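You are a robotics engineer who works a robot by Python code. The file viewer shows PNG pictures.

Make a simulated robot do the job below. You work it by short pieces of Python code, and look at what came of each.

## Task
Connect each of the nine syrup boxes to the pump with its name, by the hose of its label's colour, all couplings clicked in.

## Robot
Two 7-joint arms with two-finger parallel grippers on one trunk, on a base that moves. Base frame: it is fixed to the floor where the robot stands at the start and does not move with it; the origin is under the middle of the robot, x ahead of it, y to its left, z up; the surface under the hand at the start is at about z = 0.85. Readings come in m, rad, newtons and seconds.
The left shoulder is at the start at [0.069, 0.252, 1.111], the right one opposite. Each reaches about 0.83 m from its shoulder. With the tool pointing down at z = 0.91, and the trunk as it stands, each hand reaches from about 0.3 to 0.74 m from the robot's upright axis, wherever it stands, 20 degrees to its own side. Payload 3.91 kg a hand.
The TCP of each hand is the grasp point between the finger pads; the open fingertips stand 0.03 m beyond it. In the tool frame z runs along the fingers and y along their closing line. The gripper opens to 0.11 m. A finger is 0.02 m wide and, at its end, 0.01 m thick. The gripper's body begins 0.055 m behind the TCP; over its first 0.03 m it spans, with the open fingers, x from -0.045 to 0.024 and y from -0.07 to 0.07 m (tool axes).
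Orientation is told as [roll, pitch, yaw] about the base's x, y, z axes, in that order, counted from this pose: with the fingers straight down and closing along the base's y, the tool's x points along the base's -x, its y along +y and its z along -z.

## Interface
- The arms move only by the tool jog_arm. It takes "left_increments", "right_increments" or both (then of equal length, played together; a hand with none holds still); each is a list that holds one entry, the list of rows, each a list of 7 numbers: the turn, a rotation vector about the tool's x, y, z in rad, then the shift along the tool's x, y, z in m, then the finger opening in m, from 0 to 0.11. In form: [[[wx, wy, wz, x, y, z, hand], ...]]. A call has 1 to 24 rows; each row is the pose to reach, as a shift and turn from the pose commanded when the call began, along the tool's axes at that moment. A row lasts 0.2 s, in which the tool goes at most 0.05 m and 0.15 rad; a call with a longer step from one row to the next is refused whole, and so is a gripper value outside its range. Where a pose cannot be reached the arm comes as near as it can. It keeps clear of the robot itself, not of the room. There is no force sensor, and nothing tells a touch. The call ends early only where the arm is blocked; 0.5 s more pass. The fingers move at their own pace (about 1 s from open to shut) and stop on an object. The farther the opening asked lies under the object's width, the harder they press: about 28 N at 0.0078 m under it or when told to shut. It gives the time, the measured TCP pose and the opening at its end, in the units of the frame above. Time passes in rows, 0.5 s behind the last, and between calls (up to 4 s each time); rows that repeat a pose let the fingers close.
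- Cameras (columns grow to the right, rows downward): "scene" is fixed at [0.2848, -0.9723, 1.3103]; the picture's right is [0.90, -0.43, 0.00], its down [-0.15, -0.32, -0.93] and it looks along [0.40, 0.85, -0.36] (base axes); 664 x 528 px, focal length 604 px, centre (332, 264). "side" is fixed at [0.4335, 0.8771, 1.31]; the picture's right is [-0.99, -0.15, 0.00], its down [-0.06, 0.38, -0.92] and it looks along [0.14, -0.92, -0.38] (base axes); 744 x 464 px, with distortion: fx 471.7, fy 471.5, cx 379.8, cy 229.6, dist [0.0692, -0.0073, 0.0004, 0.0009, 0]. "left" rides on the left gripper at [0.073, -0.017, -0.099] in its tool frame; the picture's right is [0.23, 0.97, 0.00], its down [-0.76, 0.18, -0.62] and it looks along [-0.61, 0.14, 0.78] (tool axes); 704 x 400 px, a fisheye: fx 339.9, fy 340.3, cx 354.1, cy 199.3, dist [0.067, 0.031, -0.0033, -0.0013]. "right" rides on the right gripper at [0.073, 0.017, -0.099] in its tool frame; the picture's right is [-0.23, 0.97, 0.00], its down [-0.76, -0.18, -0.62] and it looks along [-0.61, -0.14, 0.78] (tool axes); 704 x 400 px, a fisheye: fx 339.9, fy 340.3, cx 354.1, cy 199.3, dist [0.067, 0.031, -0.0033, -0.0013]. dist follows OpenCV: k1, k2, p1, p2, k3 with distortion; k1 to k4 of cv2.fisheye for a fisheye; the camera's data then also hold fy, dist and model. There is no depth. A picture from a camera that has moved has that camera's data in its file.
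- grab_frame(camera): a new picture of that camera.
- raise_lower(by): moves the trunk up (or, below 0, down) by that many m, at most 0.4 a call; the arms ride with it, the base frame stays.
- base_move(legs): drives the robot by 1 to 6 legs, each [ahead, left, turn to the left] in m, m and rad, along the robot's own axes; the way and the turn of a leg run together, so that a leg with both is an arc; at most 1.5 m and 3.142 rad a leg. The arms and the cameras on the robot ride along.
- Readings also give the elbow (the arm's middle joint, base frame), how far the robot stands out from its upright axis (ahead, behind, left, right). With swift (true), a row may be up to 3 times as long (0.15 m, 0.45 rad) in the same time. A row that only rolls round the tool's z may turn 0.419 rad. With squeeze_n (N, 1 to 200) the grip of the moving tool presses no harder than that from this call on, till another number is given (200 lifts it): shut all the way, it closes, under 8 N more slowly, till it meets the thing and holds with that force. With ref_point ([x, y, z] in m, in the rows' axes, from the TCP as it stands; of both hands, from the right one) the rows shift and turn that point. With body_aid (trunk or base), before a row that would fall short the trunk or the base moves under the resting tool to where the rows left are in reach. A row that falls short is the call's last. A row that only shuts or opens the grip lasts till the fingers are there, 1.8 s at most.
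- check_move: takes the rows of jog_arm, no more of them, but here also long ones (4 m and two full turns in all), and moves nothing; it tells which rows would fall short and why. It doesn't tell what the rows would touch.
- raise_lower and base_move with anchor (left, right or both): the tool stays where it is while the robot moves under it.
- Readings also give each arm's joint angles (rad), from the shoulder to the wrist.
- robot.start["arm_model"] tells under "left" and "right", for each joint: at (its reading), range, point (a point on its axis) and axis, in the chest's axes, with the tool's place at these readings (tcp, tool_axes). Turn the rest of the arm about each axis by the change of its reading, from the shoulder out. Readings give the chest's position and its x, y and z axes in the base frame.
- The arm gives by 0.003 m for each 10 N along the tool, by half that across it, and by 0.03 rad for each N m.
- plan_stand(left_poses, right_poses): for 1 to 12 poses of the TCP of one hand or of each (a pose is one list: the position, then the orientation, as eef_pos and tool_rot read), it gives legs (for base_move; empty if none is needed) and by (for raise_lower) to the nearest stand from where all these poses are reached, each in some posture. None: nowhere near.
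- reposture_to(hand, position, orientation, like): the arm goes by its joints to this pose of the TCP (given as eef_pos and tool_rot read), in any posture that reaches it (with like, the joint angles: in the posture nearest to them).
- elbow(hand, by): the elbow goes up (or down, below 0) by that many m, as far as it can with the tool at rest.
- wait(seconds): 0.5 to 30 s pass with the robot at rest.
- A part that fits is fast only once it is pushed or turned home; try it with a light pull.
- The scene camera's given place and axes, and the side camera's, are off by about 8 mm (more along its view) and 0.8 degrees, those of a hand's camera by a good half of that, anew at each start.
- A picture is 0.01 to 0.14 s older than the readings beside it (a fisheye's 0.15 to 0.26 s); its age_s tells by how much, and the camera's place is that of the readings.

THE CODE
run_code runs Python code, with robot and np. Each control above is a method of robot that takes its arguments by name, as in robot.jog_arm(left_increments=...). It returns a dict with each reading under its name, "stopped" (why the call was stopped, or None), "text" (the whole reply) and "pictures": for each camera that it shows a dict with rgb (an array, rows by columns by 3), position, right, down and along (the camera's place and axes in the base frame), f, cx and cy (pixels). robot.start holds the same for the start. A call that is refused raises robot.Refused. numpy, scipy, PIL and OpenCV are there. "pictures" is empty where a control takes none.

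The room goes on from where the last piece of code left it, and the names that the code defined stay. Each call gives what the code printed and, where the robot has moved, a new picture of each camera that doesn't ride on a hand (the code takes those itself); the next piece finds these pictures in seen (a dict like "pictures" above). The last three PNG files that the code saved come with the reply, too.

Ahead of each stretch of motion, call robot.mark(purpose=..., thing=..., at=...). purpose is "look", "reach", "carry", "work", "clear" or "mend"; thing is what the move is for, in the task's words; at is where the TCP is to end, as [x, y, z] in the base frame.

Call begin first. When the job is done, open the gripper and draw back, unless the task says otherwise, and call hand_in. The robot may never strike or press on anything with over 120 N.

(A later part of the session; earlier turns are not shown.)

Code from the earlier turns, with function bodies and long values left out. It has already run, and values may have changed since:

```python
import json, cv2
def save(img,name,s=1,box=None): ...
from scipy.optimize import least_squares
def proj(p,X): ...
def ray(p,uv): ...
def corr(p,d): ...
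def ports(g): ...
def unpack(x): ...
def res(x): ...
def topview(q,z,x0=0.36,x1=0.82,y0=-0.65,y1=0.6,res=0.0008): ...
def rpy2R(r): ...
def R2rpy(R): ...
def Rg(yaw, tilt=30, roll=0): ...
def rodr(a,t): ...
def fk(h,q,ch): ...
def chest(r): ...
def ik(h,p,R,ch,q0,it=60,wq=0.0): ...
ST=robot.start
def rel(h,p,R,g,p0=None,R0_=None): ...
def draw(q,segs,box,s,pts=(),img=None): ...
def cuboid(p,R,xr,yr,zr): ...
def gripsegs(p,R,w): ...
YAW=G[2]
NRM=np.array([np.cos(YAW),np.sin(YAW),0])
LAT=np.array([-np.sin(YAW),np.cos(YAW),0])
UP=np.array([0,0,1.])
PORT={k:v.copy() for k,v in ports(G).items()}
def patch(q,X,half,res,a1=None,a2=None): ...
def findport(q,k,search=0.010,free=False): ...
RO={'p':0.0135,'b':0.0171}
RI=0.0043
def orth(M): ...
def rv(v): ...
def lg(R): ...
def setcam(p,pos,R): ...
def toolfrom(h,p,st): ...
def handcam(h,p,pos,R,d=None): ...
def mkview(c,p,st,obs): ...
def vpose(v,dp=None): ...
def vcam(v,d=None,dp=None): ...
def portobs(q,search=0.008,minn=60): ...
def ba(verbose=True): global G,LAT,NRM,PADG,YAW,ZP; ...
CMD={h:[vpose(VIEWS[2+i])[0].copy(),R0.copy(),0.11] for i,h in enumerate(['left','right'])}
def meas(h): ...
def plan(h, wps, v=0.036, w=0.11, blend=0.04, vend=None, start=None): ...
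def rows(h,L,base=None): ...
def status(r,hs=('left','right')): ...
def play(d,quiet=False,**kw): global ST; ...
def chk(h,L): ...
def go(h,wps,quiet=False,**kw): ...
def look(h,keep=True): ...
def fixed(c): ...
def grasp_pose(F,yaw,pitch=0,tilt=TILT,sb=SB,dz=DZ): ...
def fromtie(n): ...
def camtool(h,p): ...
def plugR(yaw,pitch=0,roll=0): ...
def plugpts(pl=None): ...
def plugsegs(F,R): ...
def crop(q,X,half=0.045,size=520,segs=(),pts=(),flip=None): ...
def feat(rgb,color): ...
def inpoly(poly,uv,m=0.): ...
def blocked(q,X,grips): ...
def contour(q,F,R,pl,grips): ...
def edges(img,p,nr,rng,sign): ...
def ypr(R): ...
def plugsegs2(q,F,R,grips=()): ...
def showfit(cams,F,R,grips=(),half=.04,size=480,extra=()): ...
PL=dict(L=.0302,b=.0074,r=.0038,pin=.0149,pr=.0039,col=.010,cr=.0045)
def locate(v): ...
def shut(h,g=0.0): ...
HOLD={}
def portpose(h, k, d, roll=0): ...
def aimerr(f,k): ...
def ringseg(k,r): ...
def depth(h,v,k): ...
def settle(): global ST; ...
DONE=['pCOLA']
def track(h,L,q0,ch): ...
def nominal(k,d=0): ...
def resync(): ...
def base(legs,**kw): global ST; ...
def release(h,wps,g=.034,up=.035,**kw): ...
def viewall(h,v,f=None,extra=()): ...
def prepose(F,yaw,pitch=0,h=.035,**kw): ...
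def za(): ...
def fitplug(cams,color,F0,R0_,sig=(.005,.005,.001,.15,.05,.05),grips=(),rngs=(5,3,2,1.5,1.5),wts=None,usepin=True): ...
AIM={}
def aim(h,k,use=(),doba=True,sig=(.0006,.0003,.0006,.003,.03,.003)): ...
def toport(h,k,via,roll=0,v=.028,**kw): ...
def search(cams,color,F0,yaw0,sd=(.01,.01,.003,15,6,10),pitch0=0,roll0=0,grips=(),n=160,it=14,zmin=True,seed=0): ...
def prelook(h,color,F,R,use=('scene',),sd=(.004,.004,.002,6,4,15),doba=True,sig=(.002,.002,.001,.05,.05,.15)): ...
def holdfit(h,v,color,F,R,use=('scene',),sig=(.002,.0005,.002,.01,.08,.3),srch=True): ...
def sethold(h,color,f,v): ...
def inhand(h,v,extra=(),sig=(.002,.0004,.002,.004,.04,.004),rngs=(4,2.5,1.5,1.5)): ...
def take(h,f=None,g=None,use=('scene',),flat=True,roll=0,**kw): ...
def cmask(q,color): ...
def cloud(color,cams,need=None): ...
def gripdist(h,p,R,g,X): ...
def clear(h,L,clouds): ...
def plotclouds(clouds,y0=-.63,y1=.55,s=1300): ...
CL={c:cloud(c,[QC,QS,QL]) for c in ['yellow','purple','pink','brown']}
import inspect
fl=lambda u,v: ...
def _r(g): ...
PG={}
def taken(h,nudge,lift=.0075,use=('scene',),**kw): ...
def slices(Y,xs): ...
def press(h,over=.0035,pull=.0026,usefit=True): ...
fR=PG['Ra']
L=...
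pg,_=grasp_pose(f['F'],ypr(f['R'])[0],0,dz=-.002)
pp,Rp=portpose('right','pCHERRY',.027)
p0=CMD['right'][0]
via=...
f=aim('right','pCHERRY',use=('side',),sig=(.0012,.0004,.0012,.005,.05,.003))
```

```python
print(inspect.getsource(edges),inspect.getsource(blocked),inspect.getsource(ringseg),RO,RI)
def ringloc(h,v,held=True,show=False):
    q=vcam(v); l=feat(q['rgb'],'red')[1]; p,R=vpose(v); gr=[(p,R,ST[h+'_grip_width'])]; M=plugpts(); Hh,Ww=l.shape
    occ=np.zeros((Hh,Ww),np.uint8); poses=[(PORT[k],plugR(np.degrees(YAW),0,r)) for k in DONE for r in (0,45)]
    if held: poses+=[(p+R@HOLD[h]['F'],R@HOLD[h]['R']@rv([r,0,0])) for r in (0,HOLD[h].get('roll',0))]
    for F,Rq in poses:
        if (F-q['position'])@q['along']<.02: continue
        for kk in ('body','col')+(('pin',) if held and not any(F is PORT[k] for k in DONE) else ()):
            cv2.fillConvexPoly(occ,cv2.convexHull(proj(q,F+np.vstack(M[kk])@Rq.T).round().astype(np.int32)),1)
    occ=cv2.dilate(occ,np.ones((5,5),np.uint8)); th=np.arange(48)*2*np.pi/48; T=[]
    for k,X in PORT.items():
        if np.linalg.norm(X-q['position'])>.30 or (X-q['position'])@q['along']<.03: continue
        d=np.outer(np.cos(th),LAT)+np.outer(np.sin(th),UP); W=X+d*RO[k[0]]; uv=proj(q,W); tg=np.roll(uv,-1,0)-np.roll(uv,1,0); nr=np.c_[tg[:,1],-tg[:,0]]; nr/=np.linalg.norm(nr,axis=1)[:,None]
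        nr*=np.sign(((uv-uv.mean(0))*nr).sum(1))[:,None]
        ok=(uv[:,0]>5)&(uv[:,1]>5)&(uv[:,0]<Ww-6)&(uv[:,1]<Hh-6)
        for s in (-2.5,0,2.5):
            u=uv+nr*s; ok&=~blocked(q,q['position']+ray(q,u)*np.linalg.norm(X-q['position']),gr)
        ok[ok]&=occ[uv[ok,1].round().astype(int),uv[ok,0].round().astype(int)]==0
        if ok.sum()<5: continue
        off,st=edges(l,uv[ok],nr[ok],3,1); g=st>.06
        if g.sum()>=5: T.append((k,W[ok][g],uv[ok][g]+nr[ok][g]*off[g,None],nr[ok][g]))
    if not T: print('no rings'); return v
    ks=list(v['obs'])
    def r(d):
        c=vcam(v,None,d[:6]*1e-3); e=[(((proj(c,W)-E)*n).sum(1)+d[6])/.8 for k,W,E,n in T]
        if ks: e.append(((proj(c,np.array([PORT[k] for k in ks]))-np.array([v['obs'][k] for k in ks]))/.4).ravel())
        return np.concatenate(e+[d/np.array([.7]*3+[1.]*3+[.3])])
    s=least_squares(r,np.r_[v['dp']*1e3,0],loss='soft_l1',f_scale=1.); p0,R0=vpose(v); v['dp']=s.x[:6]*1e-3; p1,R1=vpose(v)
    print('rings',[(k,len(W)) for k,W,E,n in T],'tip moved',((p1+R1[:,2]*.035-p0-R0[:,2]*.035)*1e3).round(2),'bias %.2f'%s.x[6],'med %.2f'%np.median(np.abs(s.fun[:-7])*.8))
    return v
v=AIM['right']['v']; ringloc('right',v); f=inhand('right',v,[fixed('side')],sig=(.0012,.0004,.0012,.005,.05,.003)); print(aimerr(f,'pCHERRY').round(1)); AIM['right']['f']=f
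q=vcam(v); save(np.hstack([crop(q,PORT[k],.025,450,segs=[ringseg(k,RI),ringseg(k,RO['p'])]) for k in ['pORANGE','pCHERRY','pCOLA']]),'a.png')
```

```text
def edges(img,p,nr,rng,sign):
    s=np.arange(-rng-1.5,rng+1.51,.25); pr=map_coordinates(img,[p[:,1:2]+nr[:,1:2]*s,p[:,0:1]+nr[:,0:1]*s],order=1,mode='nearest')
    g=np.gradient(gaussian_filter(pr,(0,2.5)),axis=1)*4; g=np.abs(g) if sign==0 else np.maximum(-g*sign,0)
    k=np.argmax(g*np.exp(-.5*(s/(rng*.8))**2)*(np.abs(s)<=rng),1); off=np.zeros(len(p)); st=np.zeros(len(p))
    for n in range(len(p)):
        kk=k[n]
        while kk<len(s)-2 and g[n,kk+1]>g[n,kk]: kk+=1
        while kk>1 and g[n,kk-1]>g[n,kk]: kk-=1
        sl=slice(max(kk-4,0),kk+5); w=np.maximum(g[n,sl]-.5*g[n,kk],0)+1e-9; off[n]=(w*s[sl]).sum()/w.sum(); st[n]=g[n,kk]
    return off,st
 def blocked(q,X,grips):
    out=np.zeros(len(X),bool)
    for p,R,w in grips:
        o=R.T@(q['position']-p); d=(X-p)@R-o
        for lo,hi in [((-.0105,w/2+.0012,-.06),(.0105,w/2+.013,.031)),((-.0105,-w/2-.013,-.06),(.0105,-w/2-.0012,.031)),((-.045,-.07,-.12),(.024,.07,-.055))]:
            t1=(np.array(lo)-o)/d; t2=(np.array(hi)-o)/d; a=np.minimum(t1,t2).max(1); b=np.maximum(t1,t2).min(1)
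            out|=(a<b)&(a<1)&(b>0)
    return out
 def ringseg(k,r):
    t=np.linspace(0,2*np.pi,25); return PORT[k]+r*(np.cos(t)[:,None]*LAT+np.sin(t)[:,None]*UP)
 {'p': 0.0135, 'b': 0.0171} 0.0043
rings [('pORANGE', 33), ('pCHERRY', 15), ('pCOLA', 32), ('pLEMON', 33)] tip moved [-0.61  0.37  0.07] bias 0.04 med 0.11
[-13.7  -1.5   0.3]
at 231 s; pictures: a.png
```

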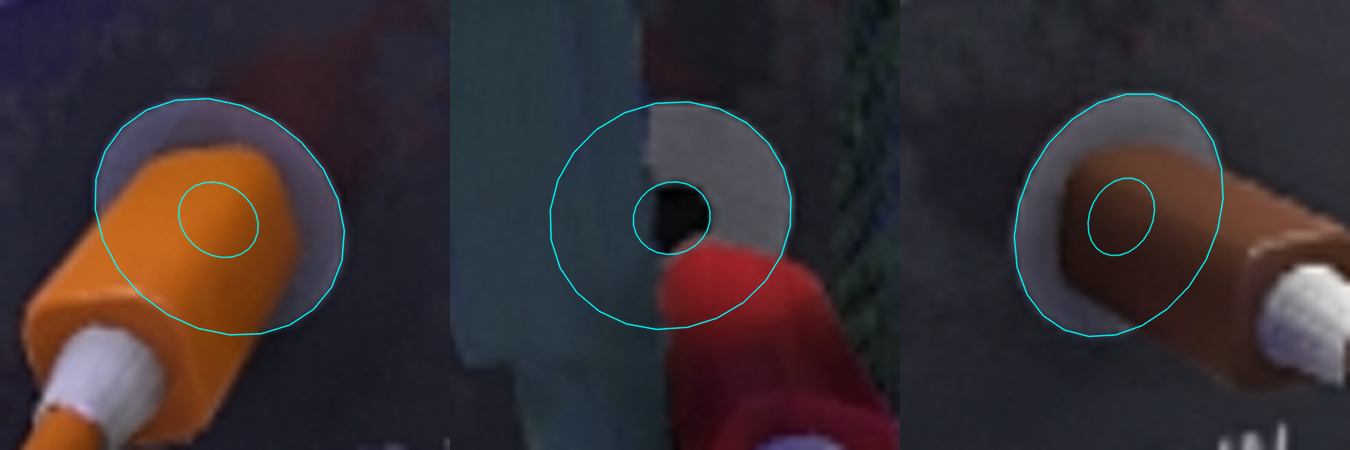

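```python
def aim(h,k,use=(),doba=True,sig=(.0012,.0004,.0012,.005,.05,.003)):
    settle(); v=look(h,False); locate(v); ringloc(h,v)
    H=HOLD[h]; p,R=vpose(v); nom=dict(F=p+R@H['F'],R=R@H['R'])
    f=inhand(h,v,[fixed(c) for c in use],sig=sig)
    print('ports',list(v['obs']),'dp',(v['dp']*1e3).round(1),'act-cmd',((p-CMD[h][0])*1e3).round(1))
    print('aim by hold',aimerr(nom,k).round(1),'by fit',aimerr(f,k).round(1),ypr(f['R']),'shift',(f['x']*1e3).round(1),'bias',f['bias'].round(1),'med %.2f'%f['med'])
    AIM[h]=dict(v=v,f=f,k=k); q=vcam(v); save(q['rgb'][::-1,::-1],'a.png',2)
    save(showfit([q,fixed('side'),fixed('scene')],f['F'],f['R'],size=400,extra=[ringseg(k,RI),ringseg(k,RO[k[0]])],half=.05),'b.png'); return f
def press(h,over=.0035,pull=.0026,usefit=True):
    A=AIM[h]; k=A['k']; v=A['v']
    if usefit: sethold(h,HOLD[h]['color'],A['f'],v)
    p,R=vpose(v); H=HOLD[h]; o=CMD[h][0]-p
    tip=H['F']+H['R'][:,0]*PL['pin']*.7                      # keep the attitude; put the pin on the axis
    at=lambda d:PORT[k]-NRM*(d-PL['pin']*.7)-R@tip+o
    robot.mark(purpose='work',thing='press the %s coupling into the %s %s and try it with a light pull'%(H['color'],k[1:],'pump' if k[0]=='p' else 'box'),at=(at(0)-o).tolist())
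    d0=-depth(h,v,k)[0]/1e3
    play({h:plan(h,[(at(min(.019,d0-.001)),None,0),(at(-over),None,0)],v=.006,blend=.003)},quiet=True)
    rd=lambda:((meas(h)[0]-v['pos']+p-(at(0)-o))@np.c_[NRM,LAT,UP]*1e3).round(1)
    r0=rd(); print('pressed: reading from seat',r0)
    if r0[0]<-3: print('NOT IN'); settle(); AIM[h]['v2']=ringloc(h,locate(look(h,False))); viewall(h,AIM[h]['v2']); return False
    play({h:plan(h,[(at(pull-min(r0[0],0)/1e3),None,0)],v=.004)},quiet=True); settle()
    v2=ringloc(h,locate(look(h,False))); f=inhand(h,v2,sig=(.0006,.0003,.0006,.003,.03,.003)); AIM[h]['v2']=v2
    print('pulled by %.1f: reading'%(pull*1e3),rd(),'face by ports',depth(h,v2,k).round(1),list(v2['obs']),'slip',(f['x']*1e3).round(1),'grip',ST[h+'_grip_width'])
    q=vcam(v2); save(showfit([q,fixed('side'),fixed('scene')],f['F'],f['R'],size=400,extra=[ringseg(k,RO[k[0]])],half=.04),'b.png')
    return True
ok=press('right')
save(vcam(AIM['right']['v2'])['rgb'][::-1,::-1],'a.png',2); D=fixed('side'); save(D['rgb'],'c.png',4,box=(170,200,490,450))
```

```text
hold [-13.   -0.3  35.5] tilt 29.9 roll 25
pressed: reading from seat [-1.1  1.7 -0.5]
rings [('pORANGE', 33), ('pCHERRY', 10), ('pCOLA', 33), ('pLEMON', 33)] tip moved [-0.85  0.04  0.43] bias 0.04 med 0.11
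pulled by 2.6: reading [-0.9 -0.4 -0.3] face by ports [-0.5 -0.2  0.1] [] slip [ 0.1  0.1 -0.1 -1.   0.8 15.7] grip 0.0167
at 235 s; pictures: scene, side, b.png, a.png, c.png
```

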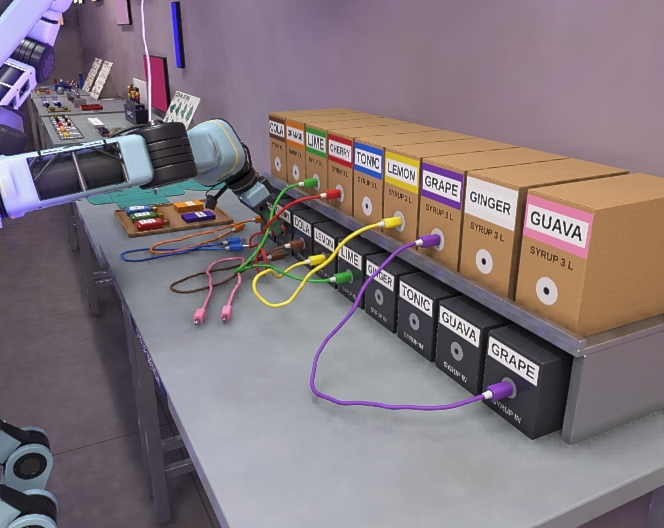

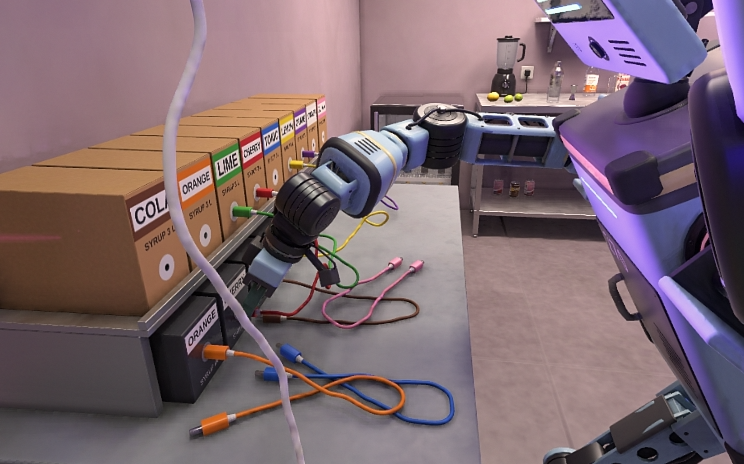

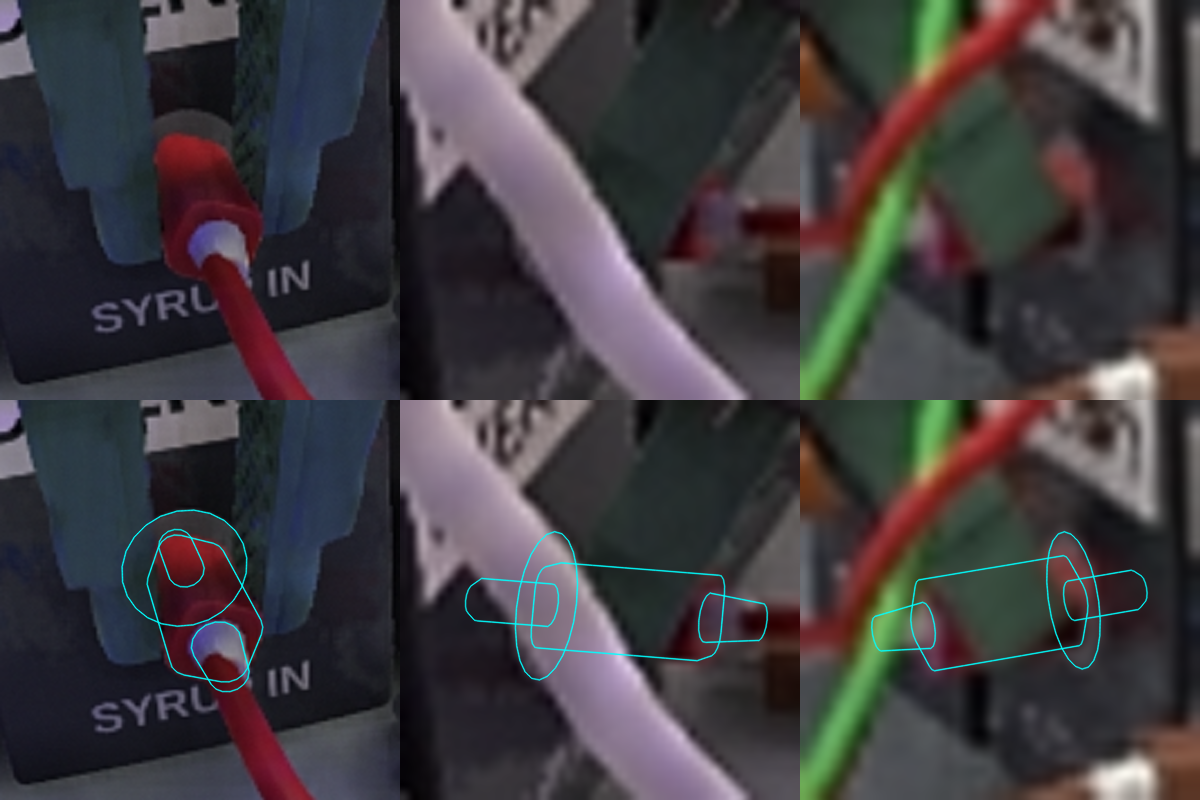

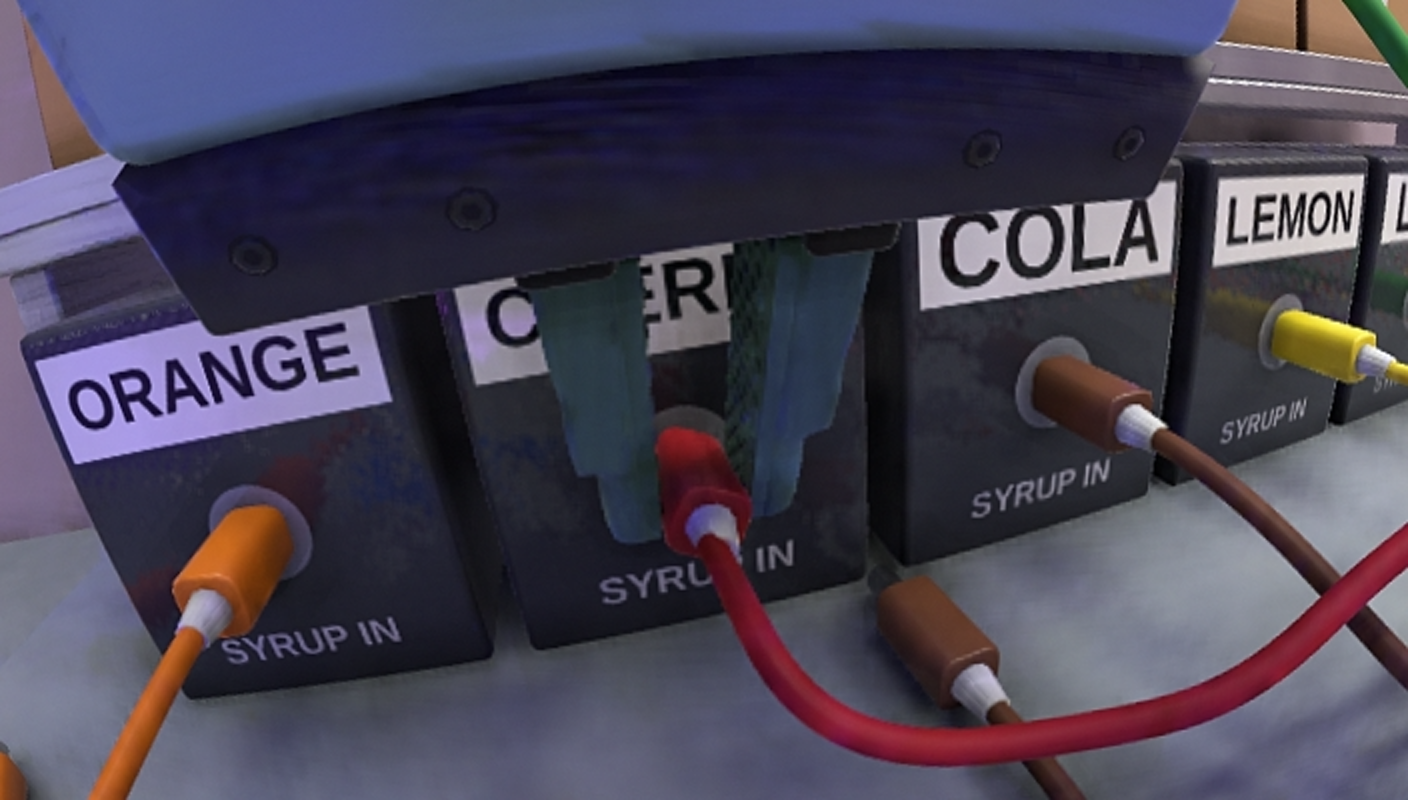

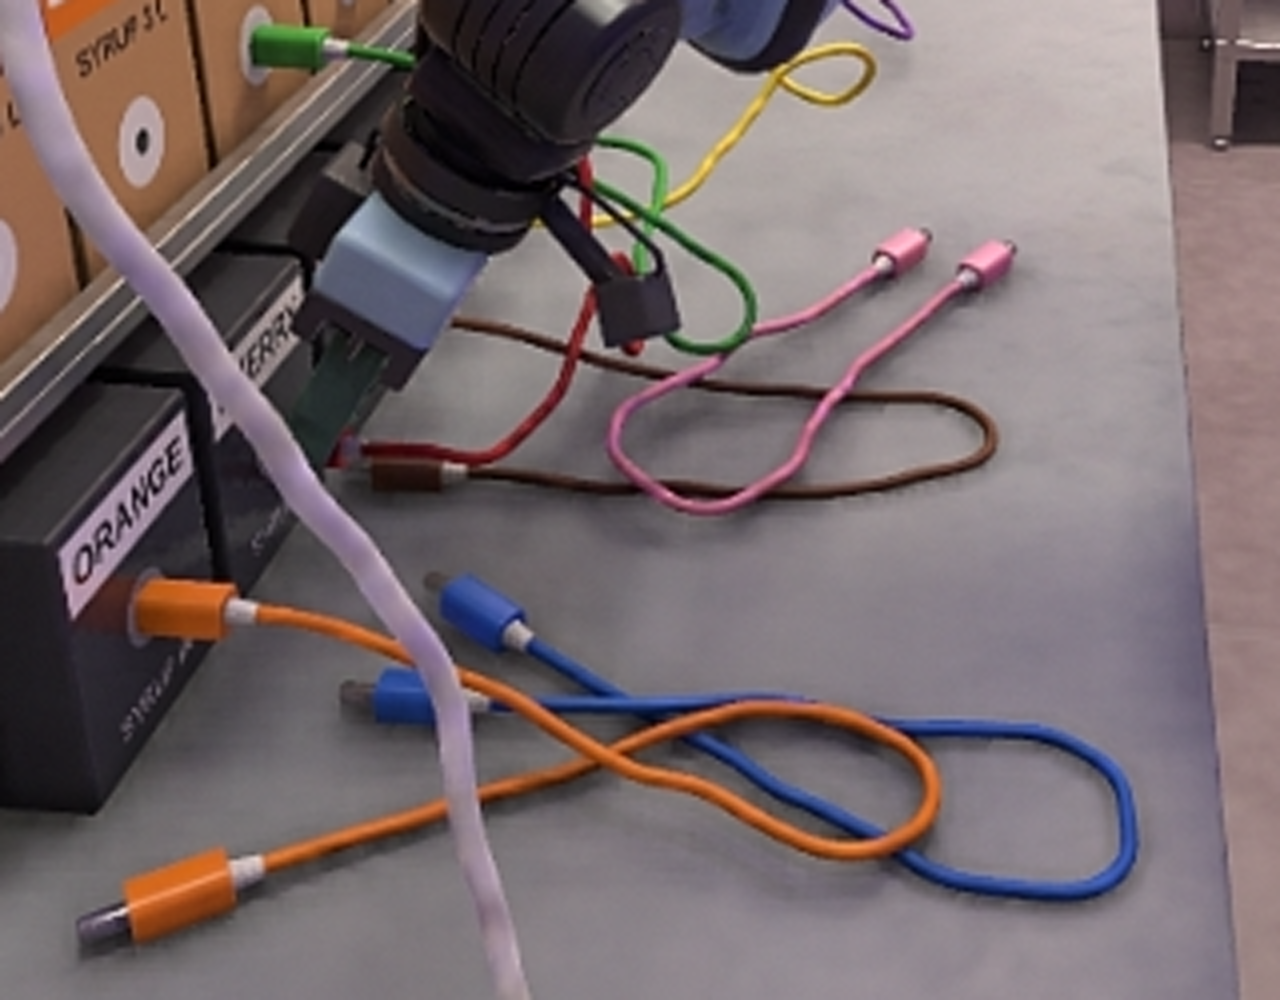

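```python
DONE.append('pCHERRY')
S=fixed('scene'); D=fixed('side')
f0=search([S,D],'blue',[.68,.285,za()+.0005],-35,sd=(.004,.004,.001,6,2,8),n=120,it=10)
fB=fitplug([S,D],'blue',f0['F'],f0['R'],sig=(.002,.002,.001,.05,.03,.15),rngs=(3,2,1.5,1.5)); PG['B1']=fB; print(f0['F'],ypr(f0['R']),fB['F'],ypr(fB['R']))
save(showfit([S,D],fB['F'],fB['R'],size=450,half=.05),'a.png')
pp,Rp=prepose(fB['F'],ypr(fB['R'])[0],0,dz=-.001)
L=release('right',[(np.array([.675,.28,.965]),Rg(-12),.028),(pp,Rp,.028)],g=.028,v=.022,up=.03)
print(pp,len(L),chk('right',L+[(pp-UP*.035,Rp,.028)]))
for c in ['orange','red','green','purple']: CL[c]=cloud(c,[S,D])
clear('right',L+[(pp-UP*.035,Rp,.028)],{'orange':CL['orange'][CL['orange'][:,2]<.92]})
slices(CL['purple'][CL['purple'][:,1]<-.2],np.arange(.55,.77,.02))
save(topview(D,.856,x0=.39,x1=.78,y0=-.1,y1=.52,res=.0006),'b.png')
```

```text
[0.6708 0.298  0.8604] [-29.7   0.5  -2.7] [0.6706 0.2973 0.8605] [-30.9   1.8  -0.5]
[0.6372 0.3173 0.9204] 9 every row is in reach
orange {'finger': (26, 9), 'body': (39, 9), 'wrist': (72, 9), 'cam': (13, 9)} of 10
0.570 [[-0.358, 0.87], [-0.322, 0.879]]
0.590 [[-0.366, 0.862], [-0.293, 0.893]]
0.610 [[-0.384, 0.866]]
at 235 s; pictures: scene, side, a.png, b.png
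```

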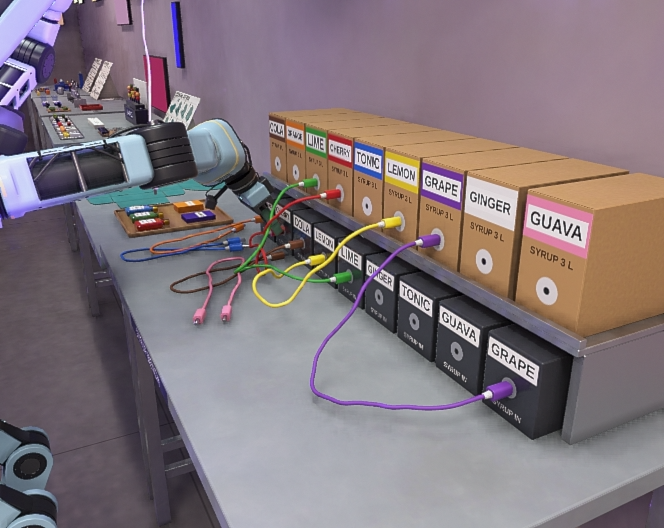

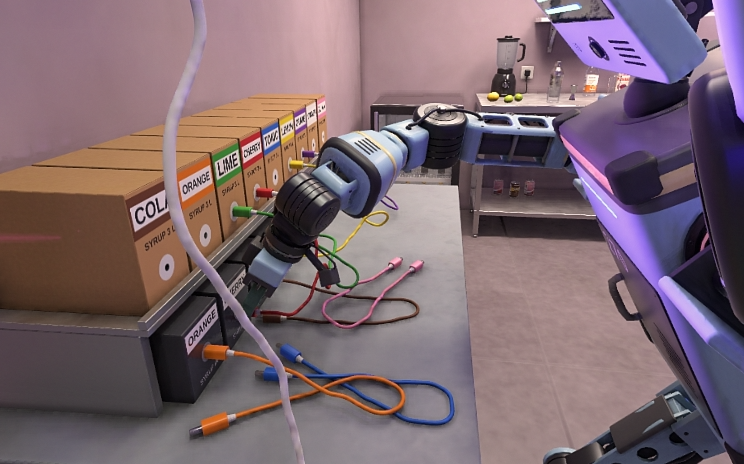

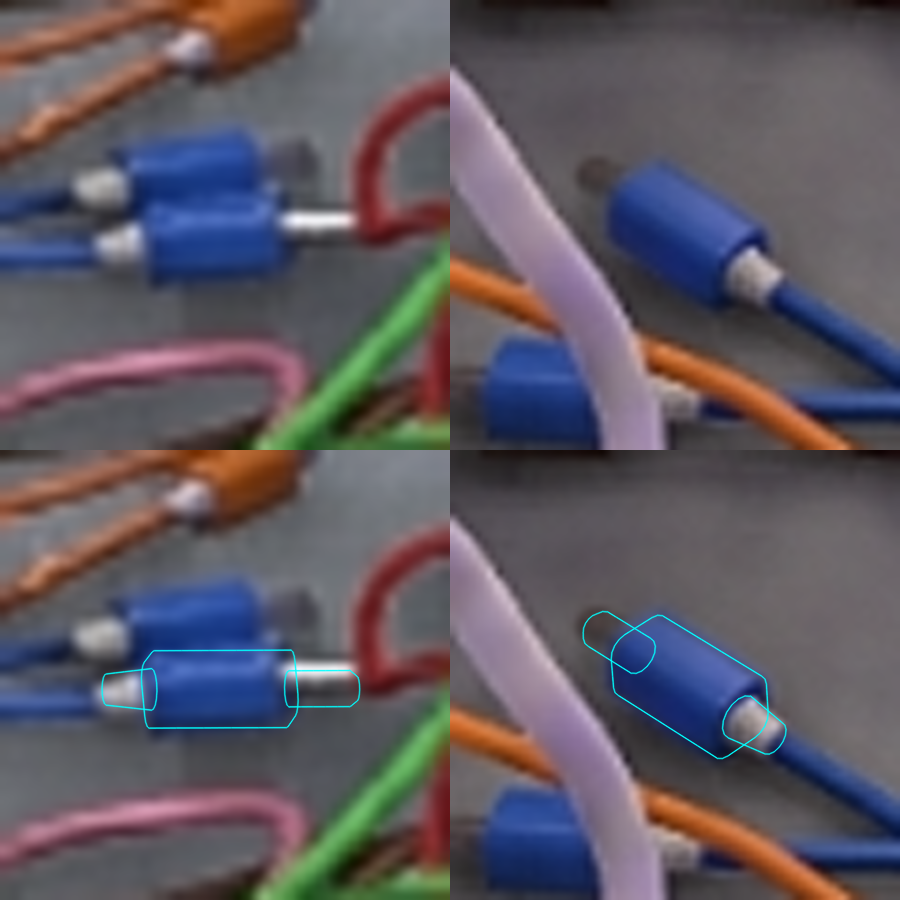

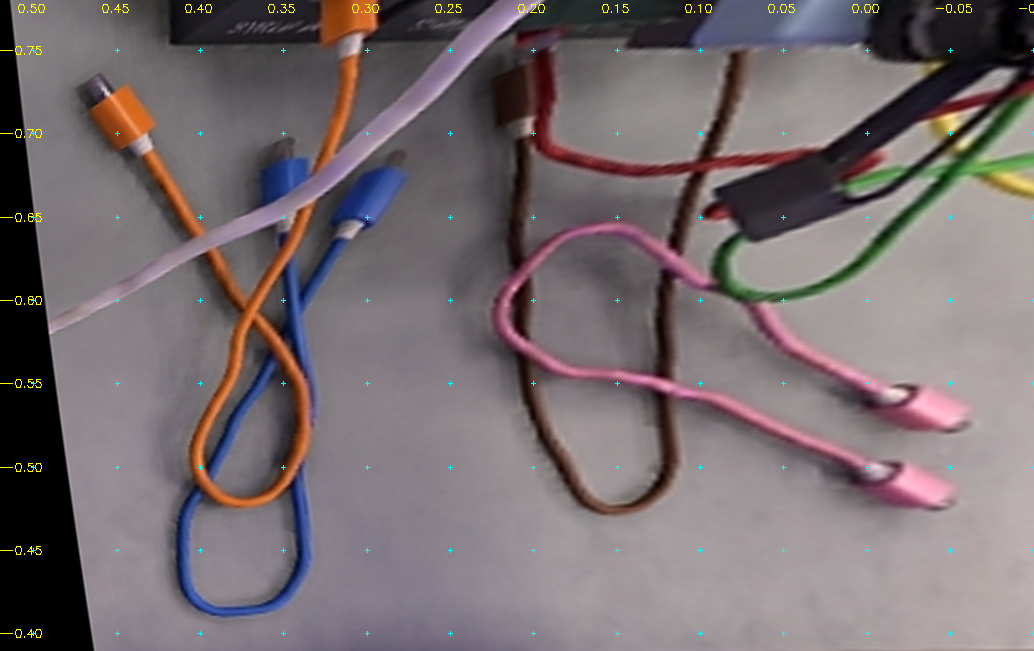

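```python
pp,Rp=prepose(np.array([.6706,.2955,za()+.001]),-32,0,dz=-.001)
robot.mark(purpose='reach',thing='blue hose coupling',at=pp.tolist())
L=release('right',[(np.array([.672,.29,.962]),Rg(-14),.028),(pp,Rp,.028)],g=.028,v=.022,up=.03)
play({'right':L})
f=prelook('right','blue',np.array([.6706,.2955,za()+.001]),plugR(-32,0),use=('side',),sd=(.003,.003,.001,3,3,5))
```

```text
right at [0.6384 0.3158 0.9187] rot [ -0.3 -30.1 -31.9] err mm [ 0.9 -0.4 -0.2] deg [-0.25  0.06  0.  ] grip 0.0276 elbow [0.44 0.08 1.08] q [ 1.98 -0.28 -1.52  0.98  0.94 -1.71  1.78]
ports [] dp [0. 0. 0. 0. 0. 0.] act-cmd [ 1.  -0.8  0.5]
search [0.6727 0.2966 0.8603] [-29.7   2.1  -3.1] 0.50
plug [0.6724 0.2978 0.8621] [-28.2   6.4   0.4] sd [ 0.6  0.2  0.5  7.1 13.9 36.6] med 0.22 za 0.8579
at 238 s; pictures: scene, side, a.png, b.png
```

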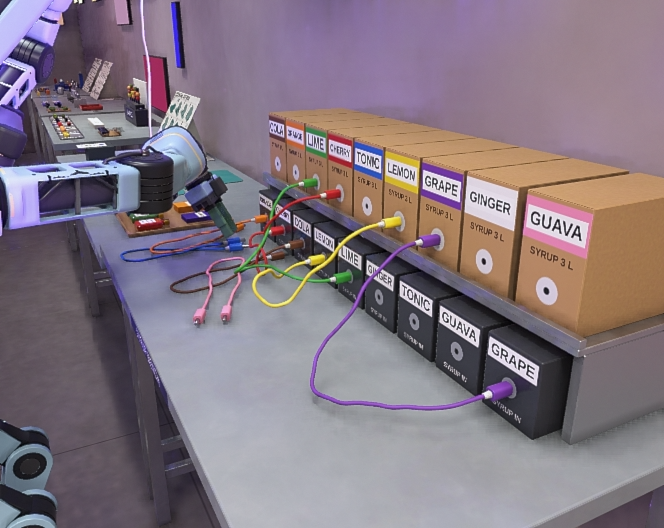

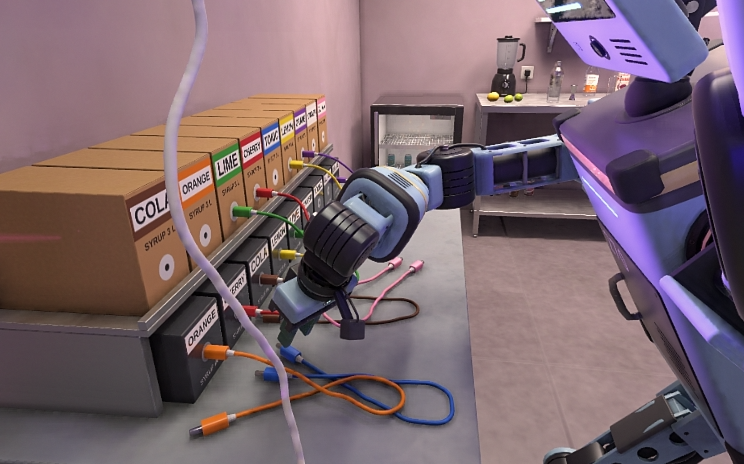

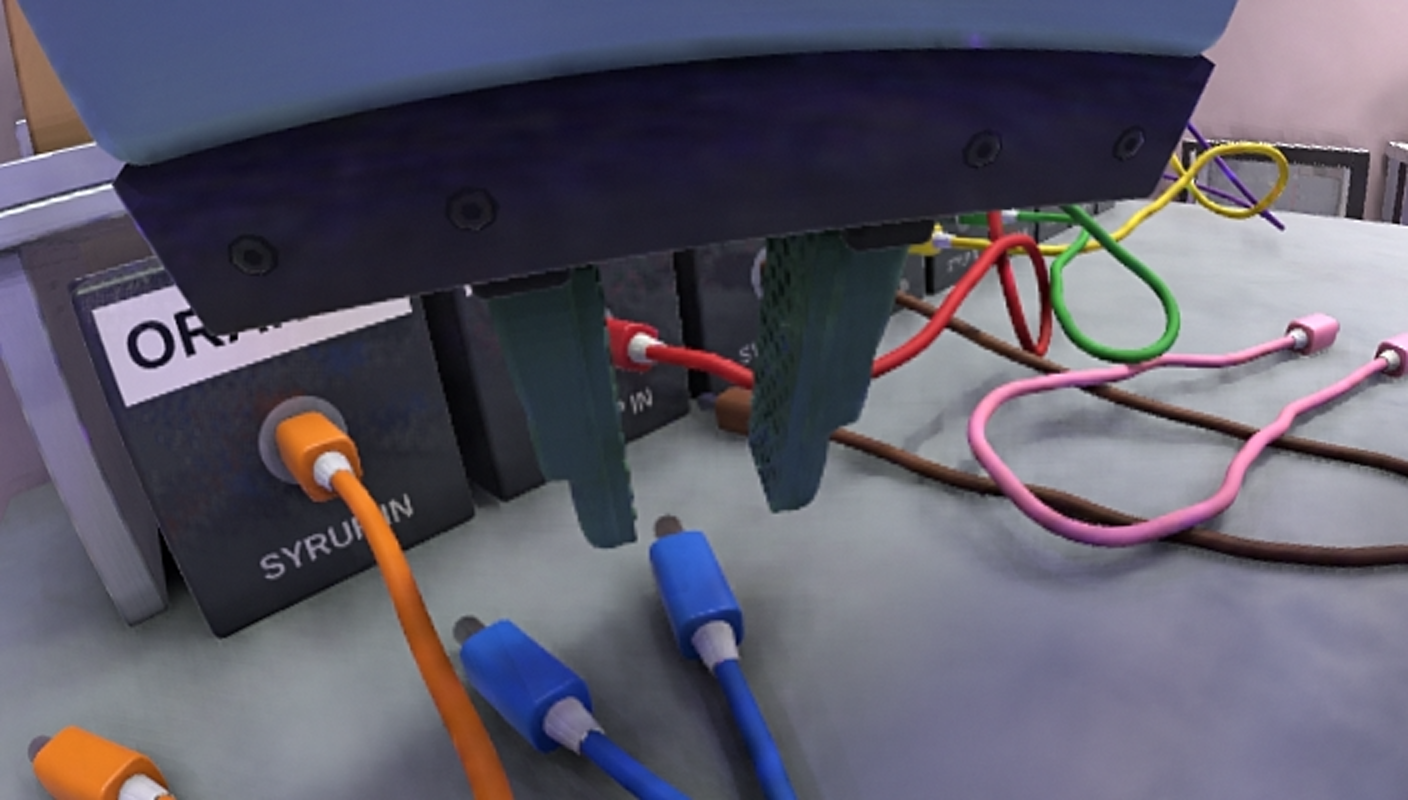

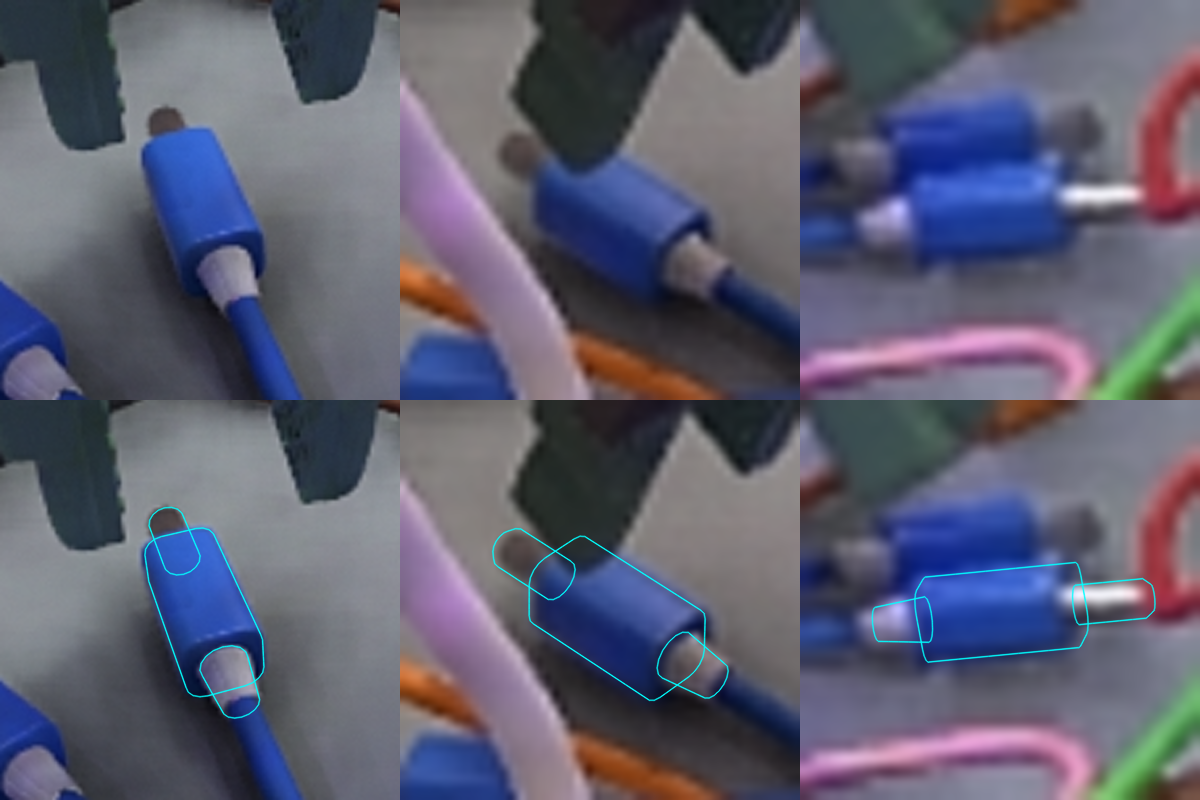

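```python
pg,_=grasp_pose(f['F'],ypr(f['R'])[0],6,dz=-.001)
robot.mark(purpose='reach',thing='blue hose coupling',at=pg.tolist())
v=take('right',flat=False,dz=-.0012,sb=.015,use=('side','scene'),tilt=29)
```

```text
right at [0.6431 0.3126 0.8827] rot [ -0.1 -35.7 -28.2] err mm [ 0.1 -1.3 -0.6] deg [-0.22 -0.22 -0.11] grip 0.0149 elbow [0.43 0.08 1.07] q [ 1.94 -0.27 -1.63  1.02  0.86 -1.63  1.81]
tcp-aim [-0.1 -0.3 -1.5] []
plug [0.671  0.298  0.8626] [-28.5   6.5  -0. ] shift [-1.2 -0.1  0.6 -3.6  0.3  0.3] med 0.16
hold [-13.7  -0.1  34. ] tilt 29.2 roll 0
at 240 s; pictures: scene, side, a.png, b.png
```

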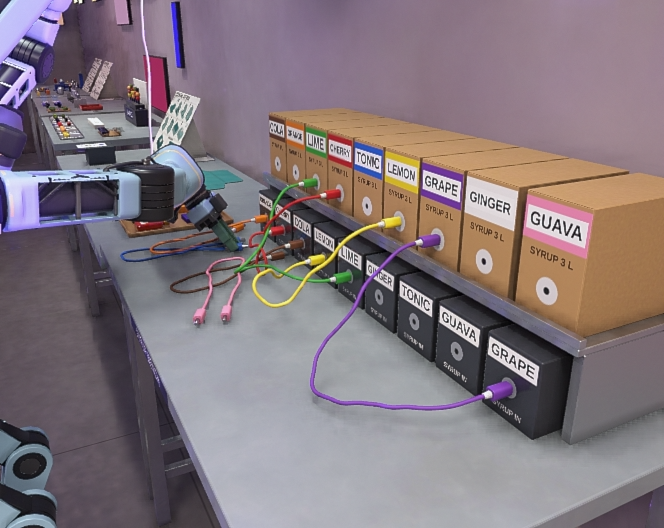

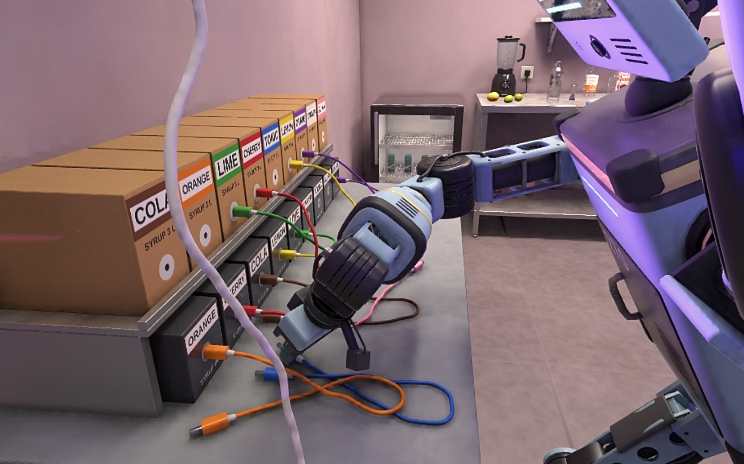

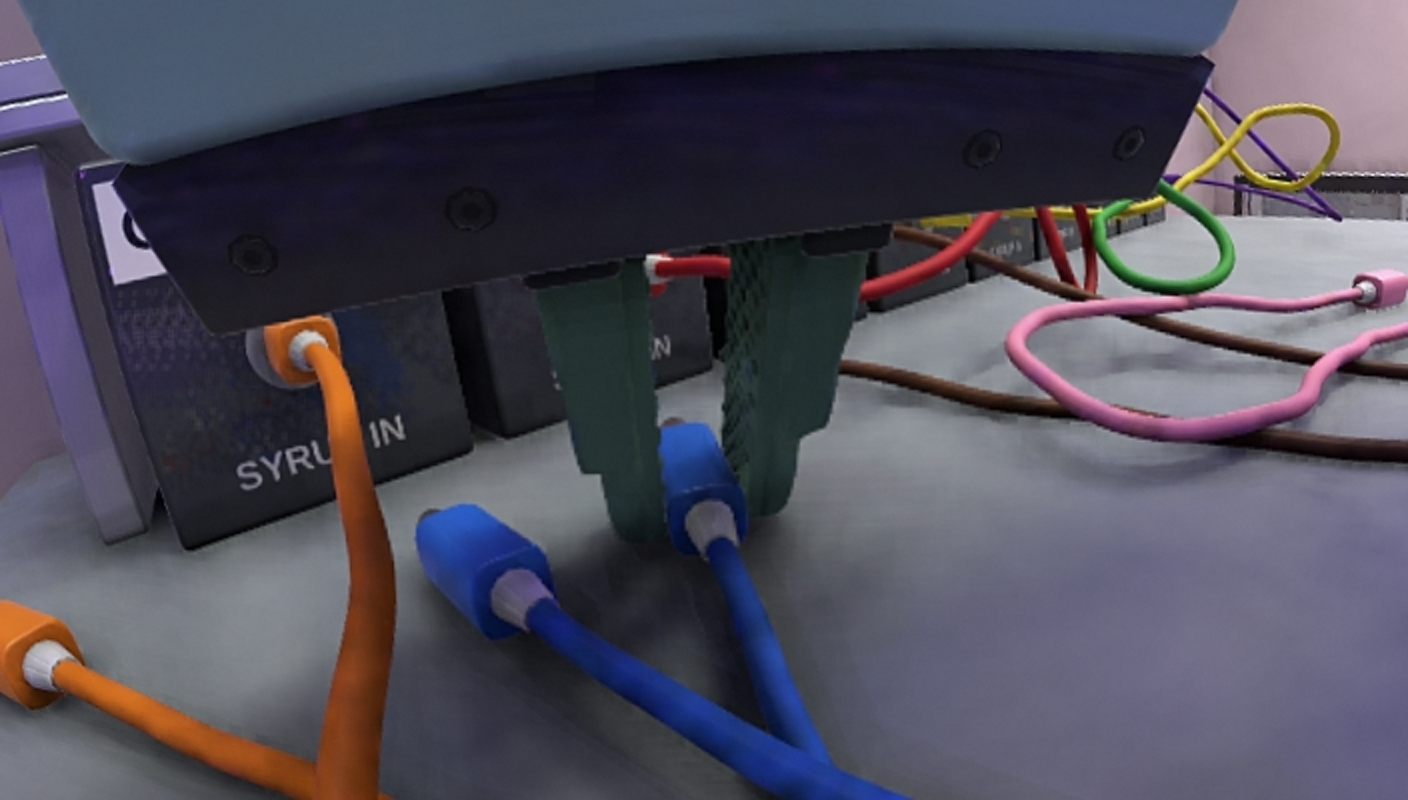

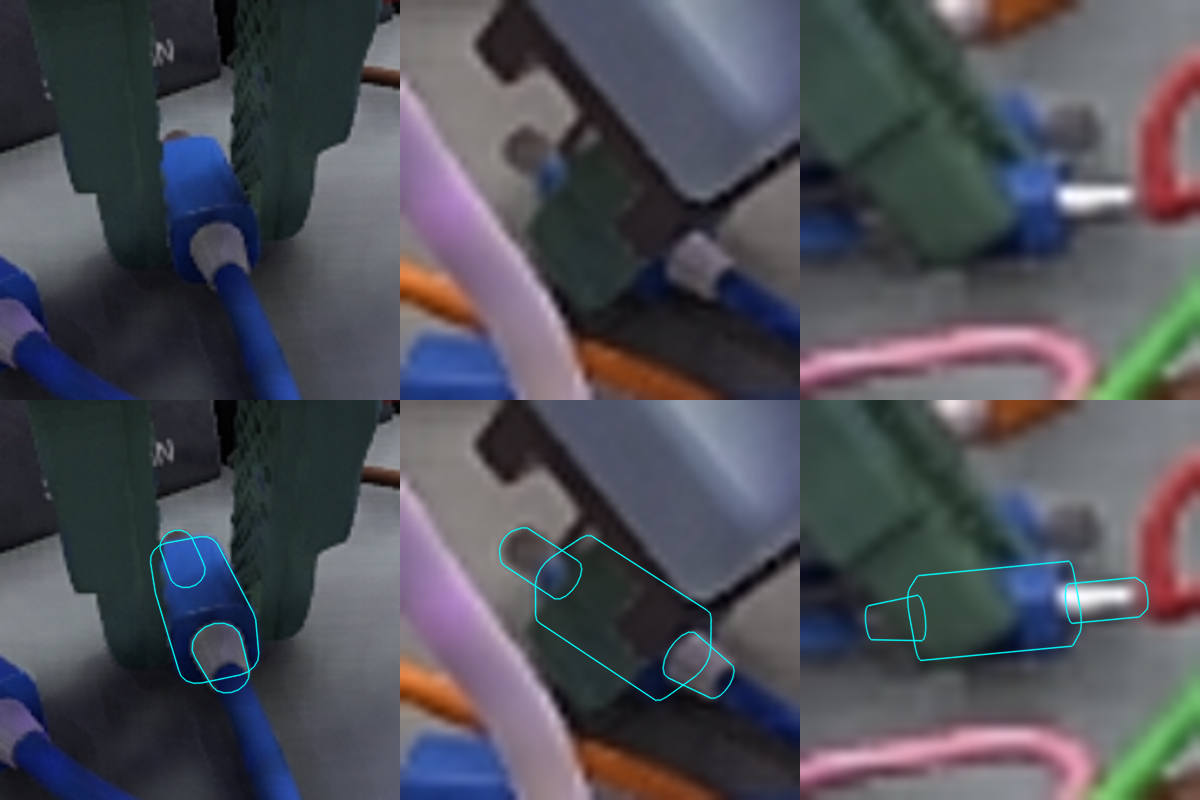

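```python
pp,Rp=portpose('right','pTONIC',.027)
robot.mark(purpose='carry',thing='blue hose coupling to the TONIC pump',at=pp.tolist())
p0=CMD['right'][0]
via=[(p0+[-.003,-.015,.04],None,0),(np.array([.575,.20,.975]),Rg(-52),0),(np.array([.52,.09,1.02]),Rg(-62),0),(np.array([.51,-.03,1.04]),Rg(-60),0)]
go('right',via,v=.022)
S=fixed('scene'); D=fixed('side'); save(D['rgb'],'a.png',4,box=(170,160,490,450)); save(S['rgb'],'b.png',4,box=(90,160,400,380))
```

```text
right at [ 0.5099 -0.0293  1.0418] rot [  0.  -30.5 -60.1] err mm [-0.1  0.7  1.8] deg [-0.47 -0.27 -0.1 ] grip 0.0148 elbow [ 0.36 -0.23  1.25] q [ 2.66  0.7  -1.93  2.14  1.6  -1.76  2.37]
at 245 s; pictures: scene, side, a.png, b.png
```

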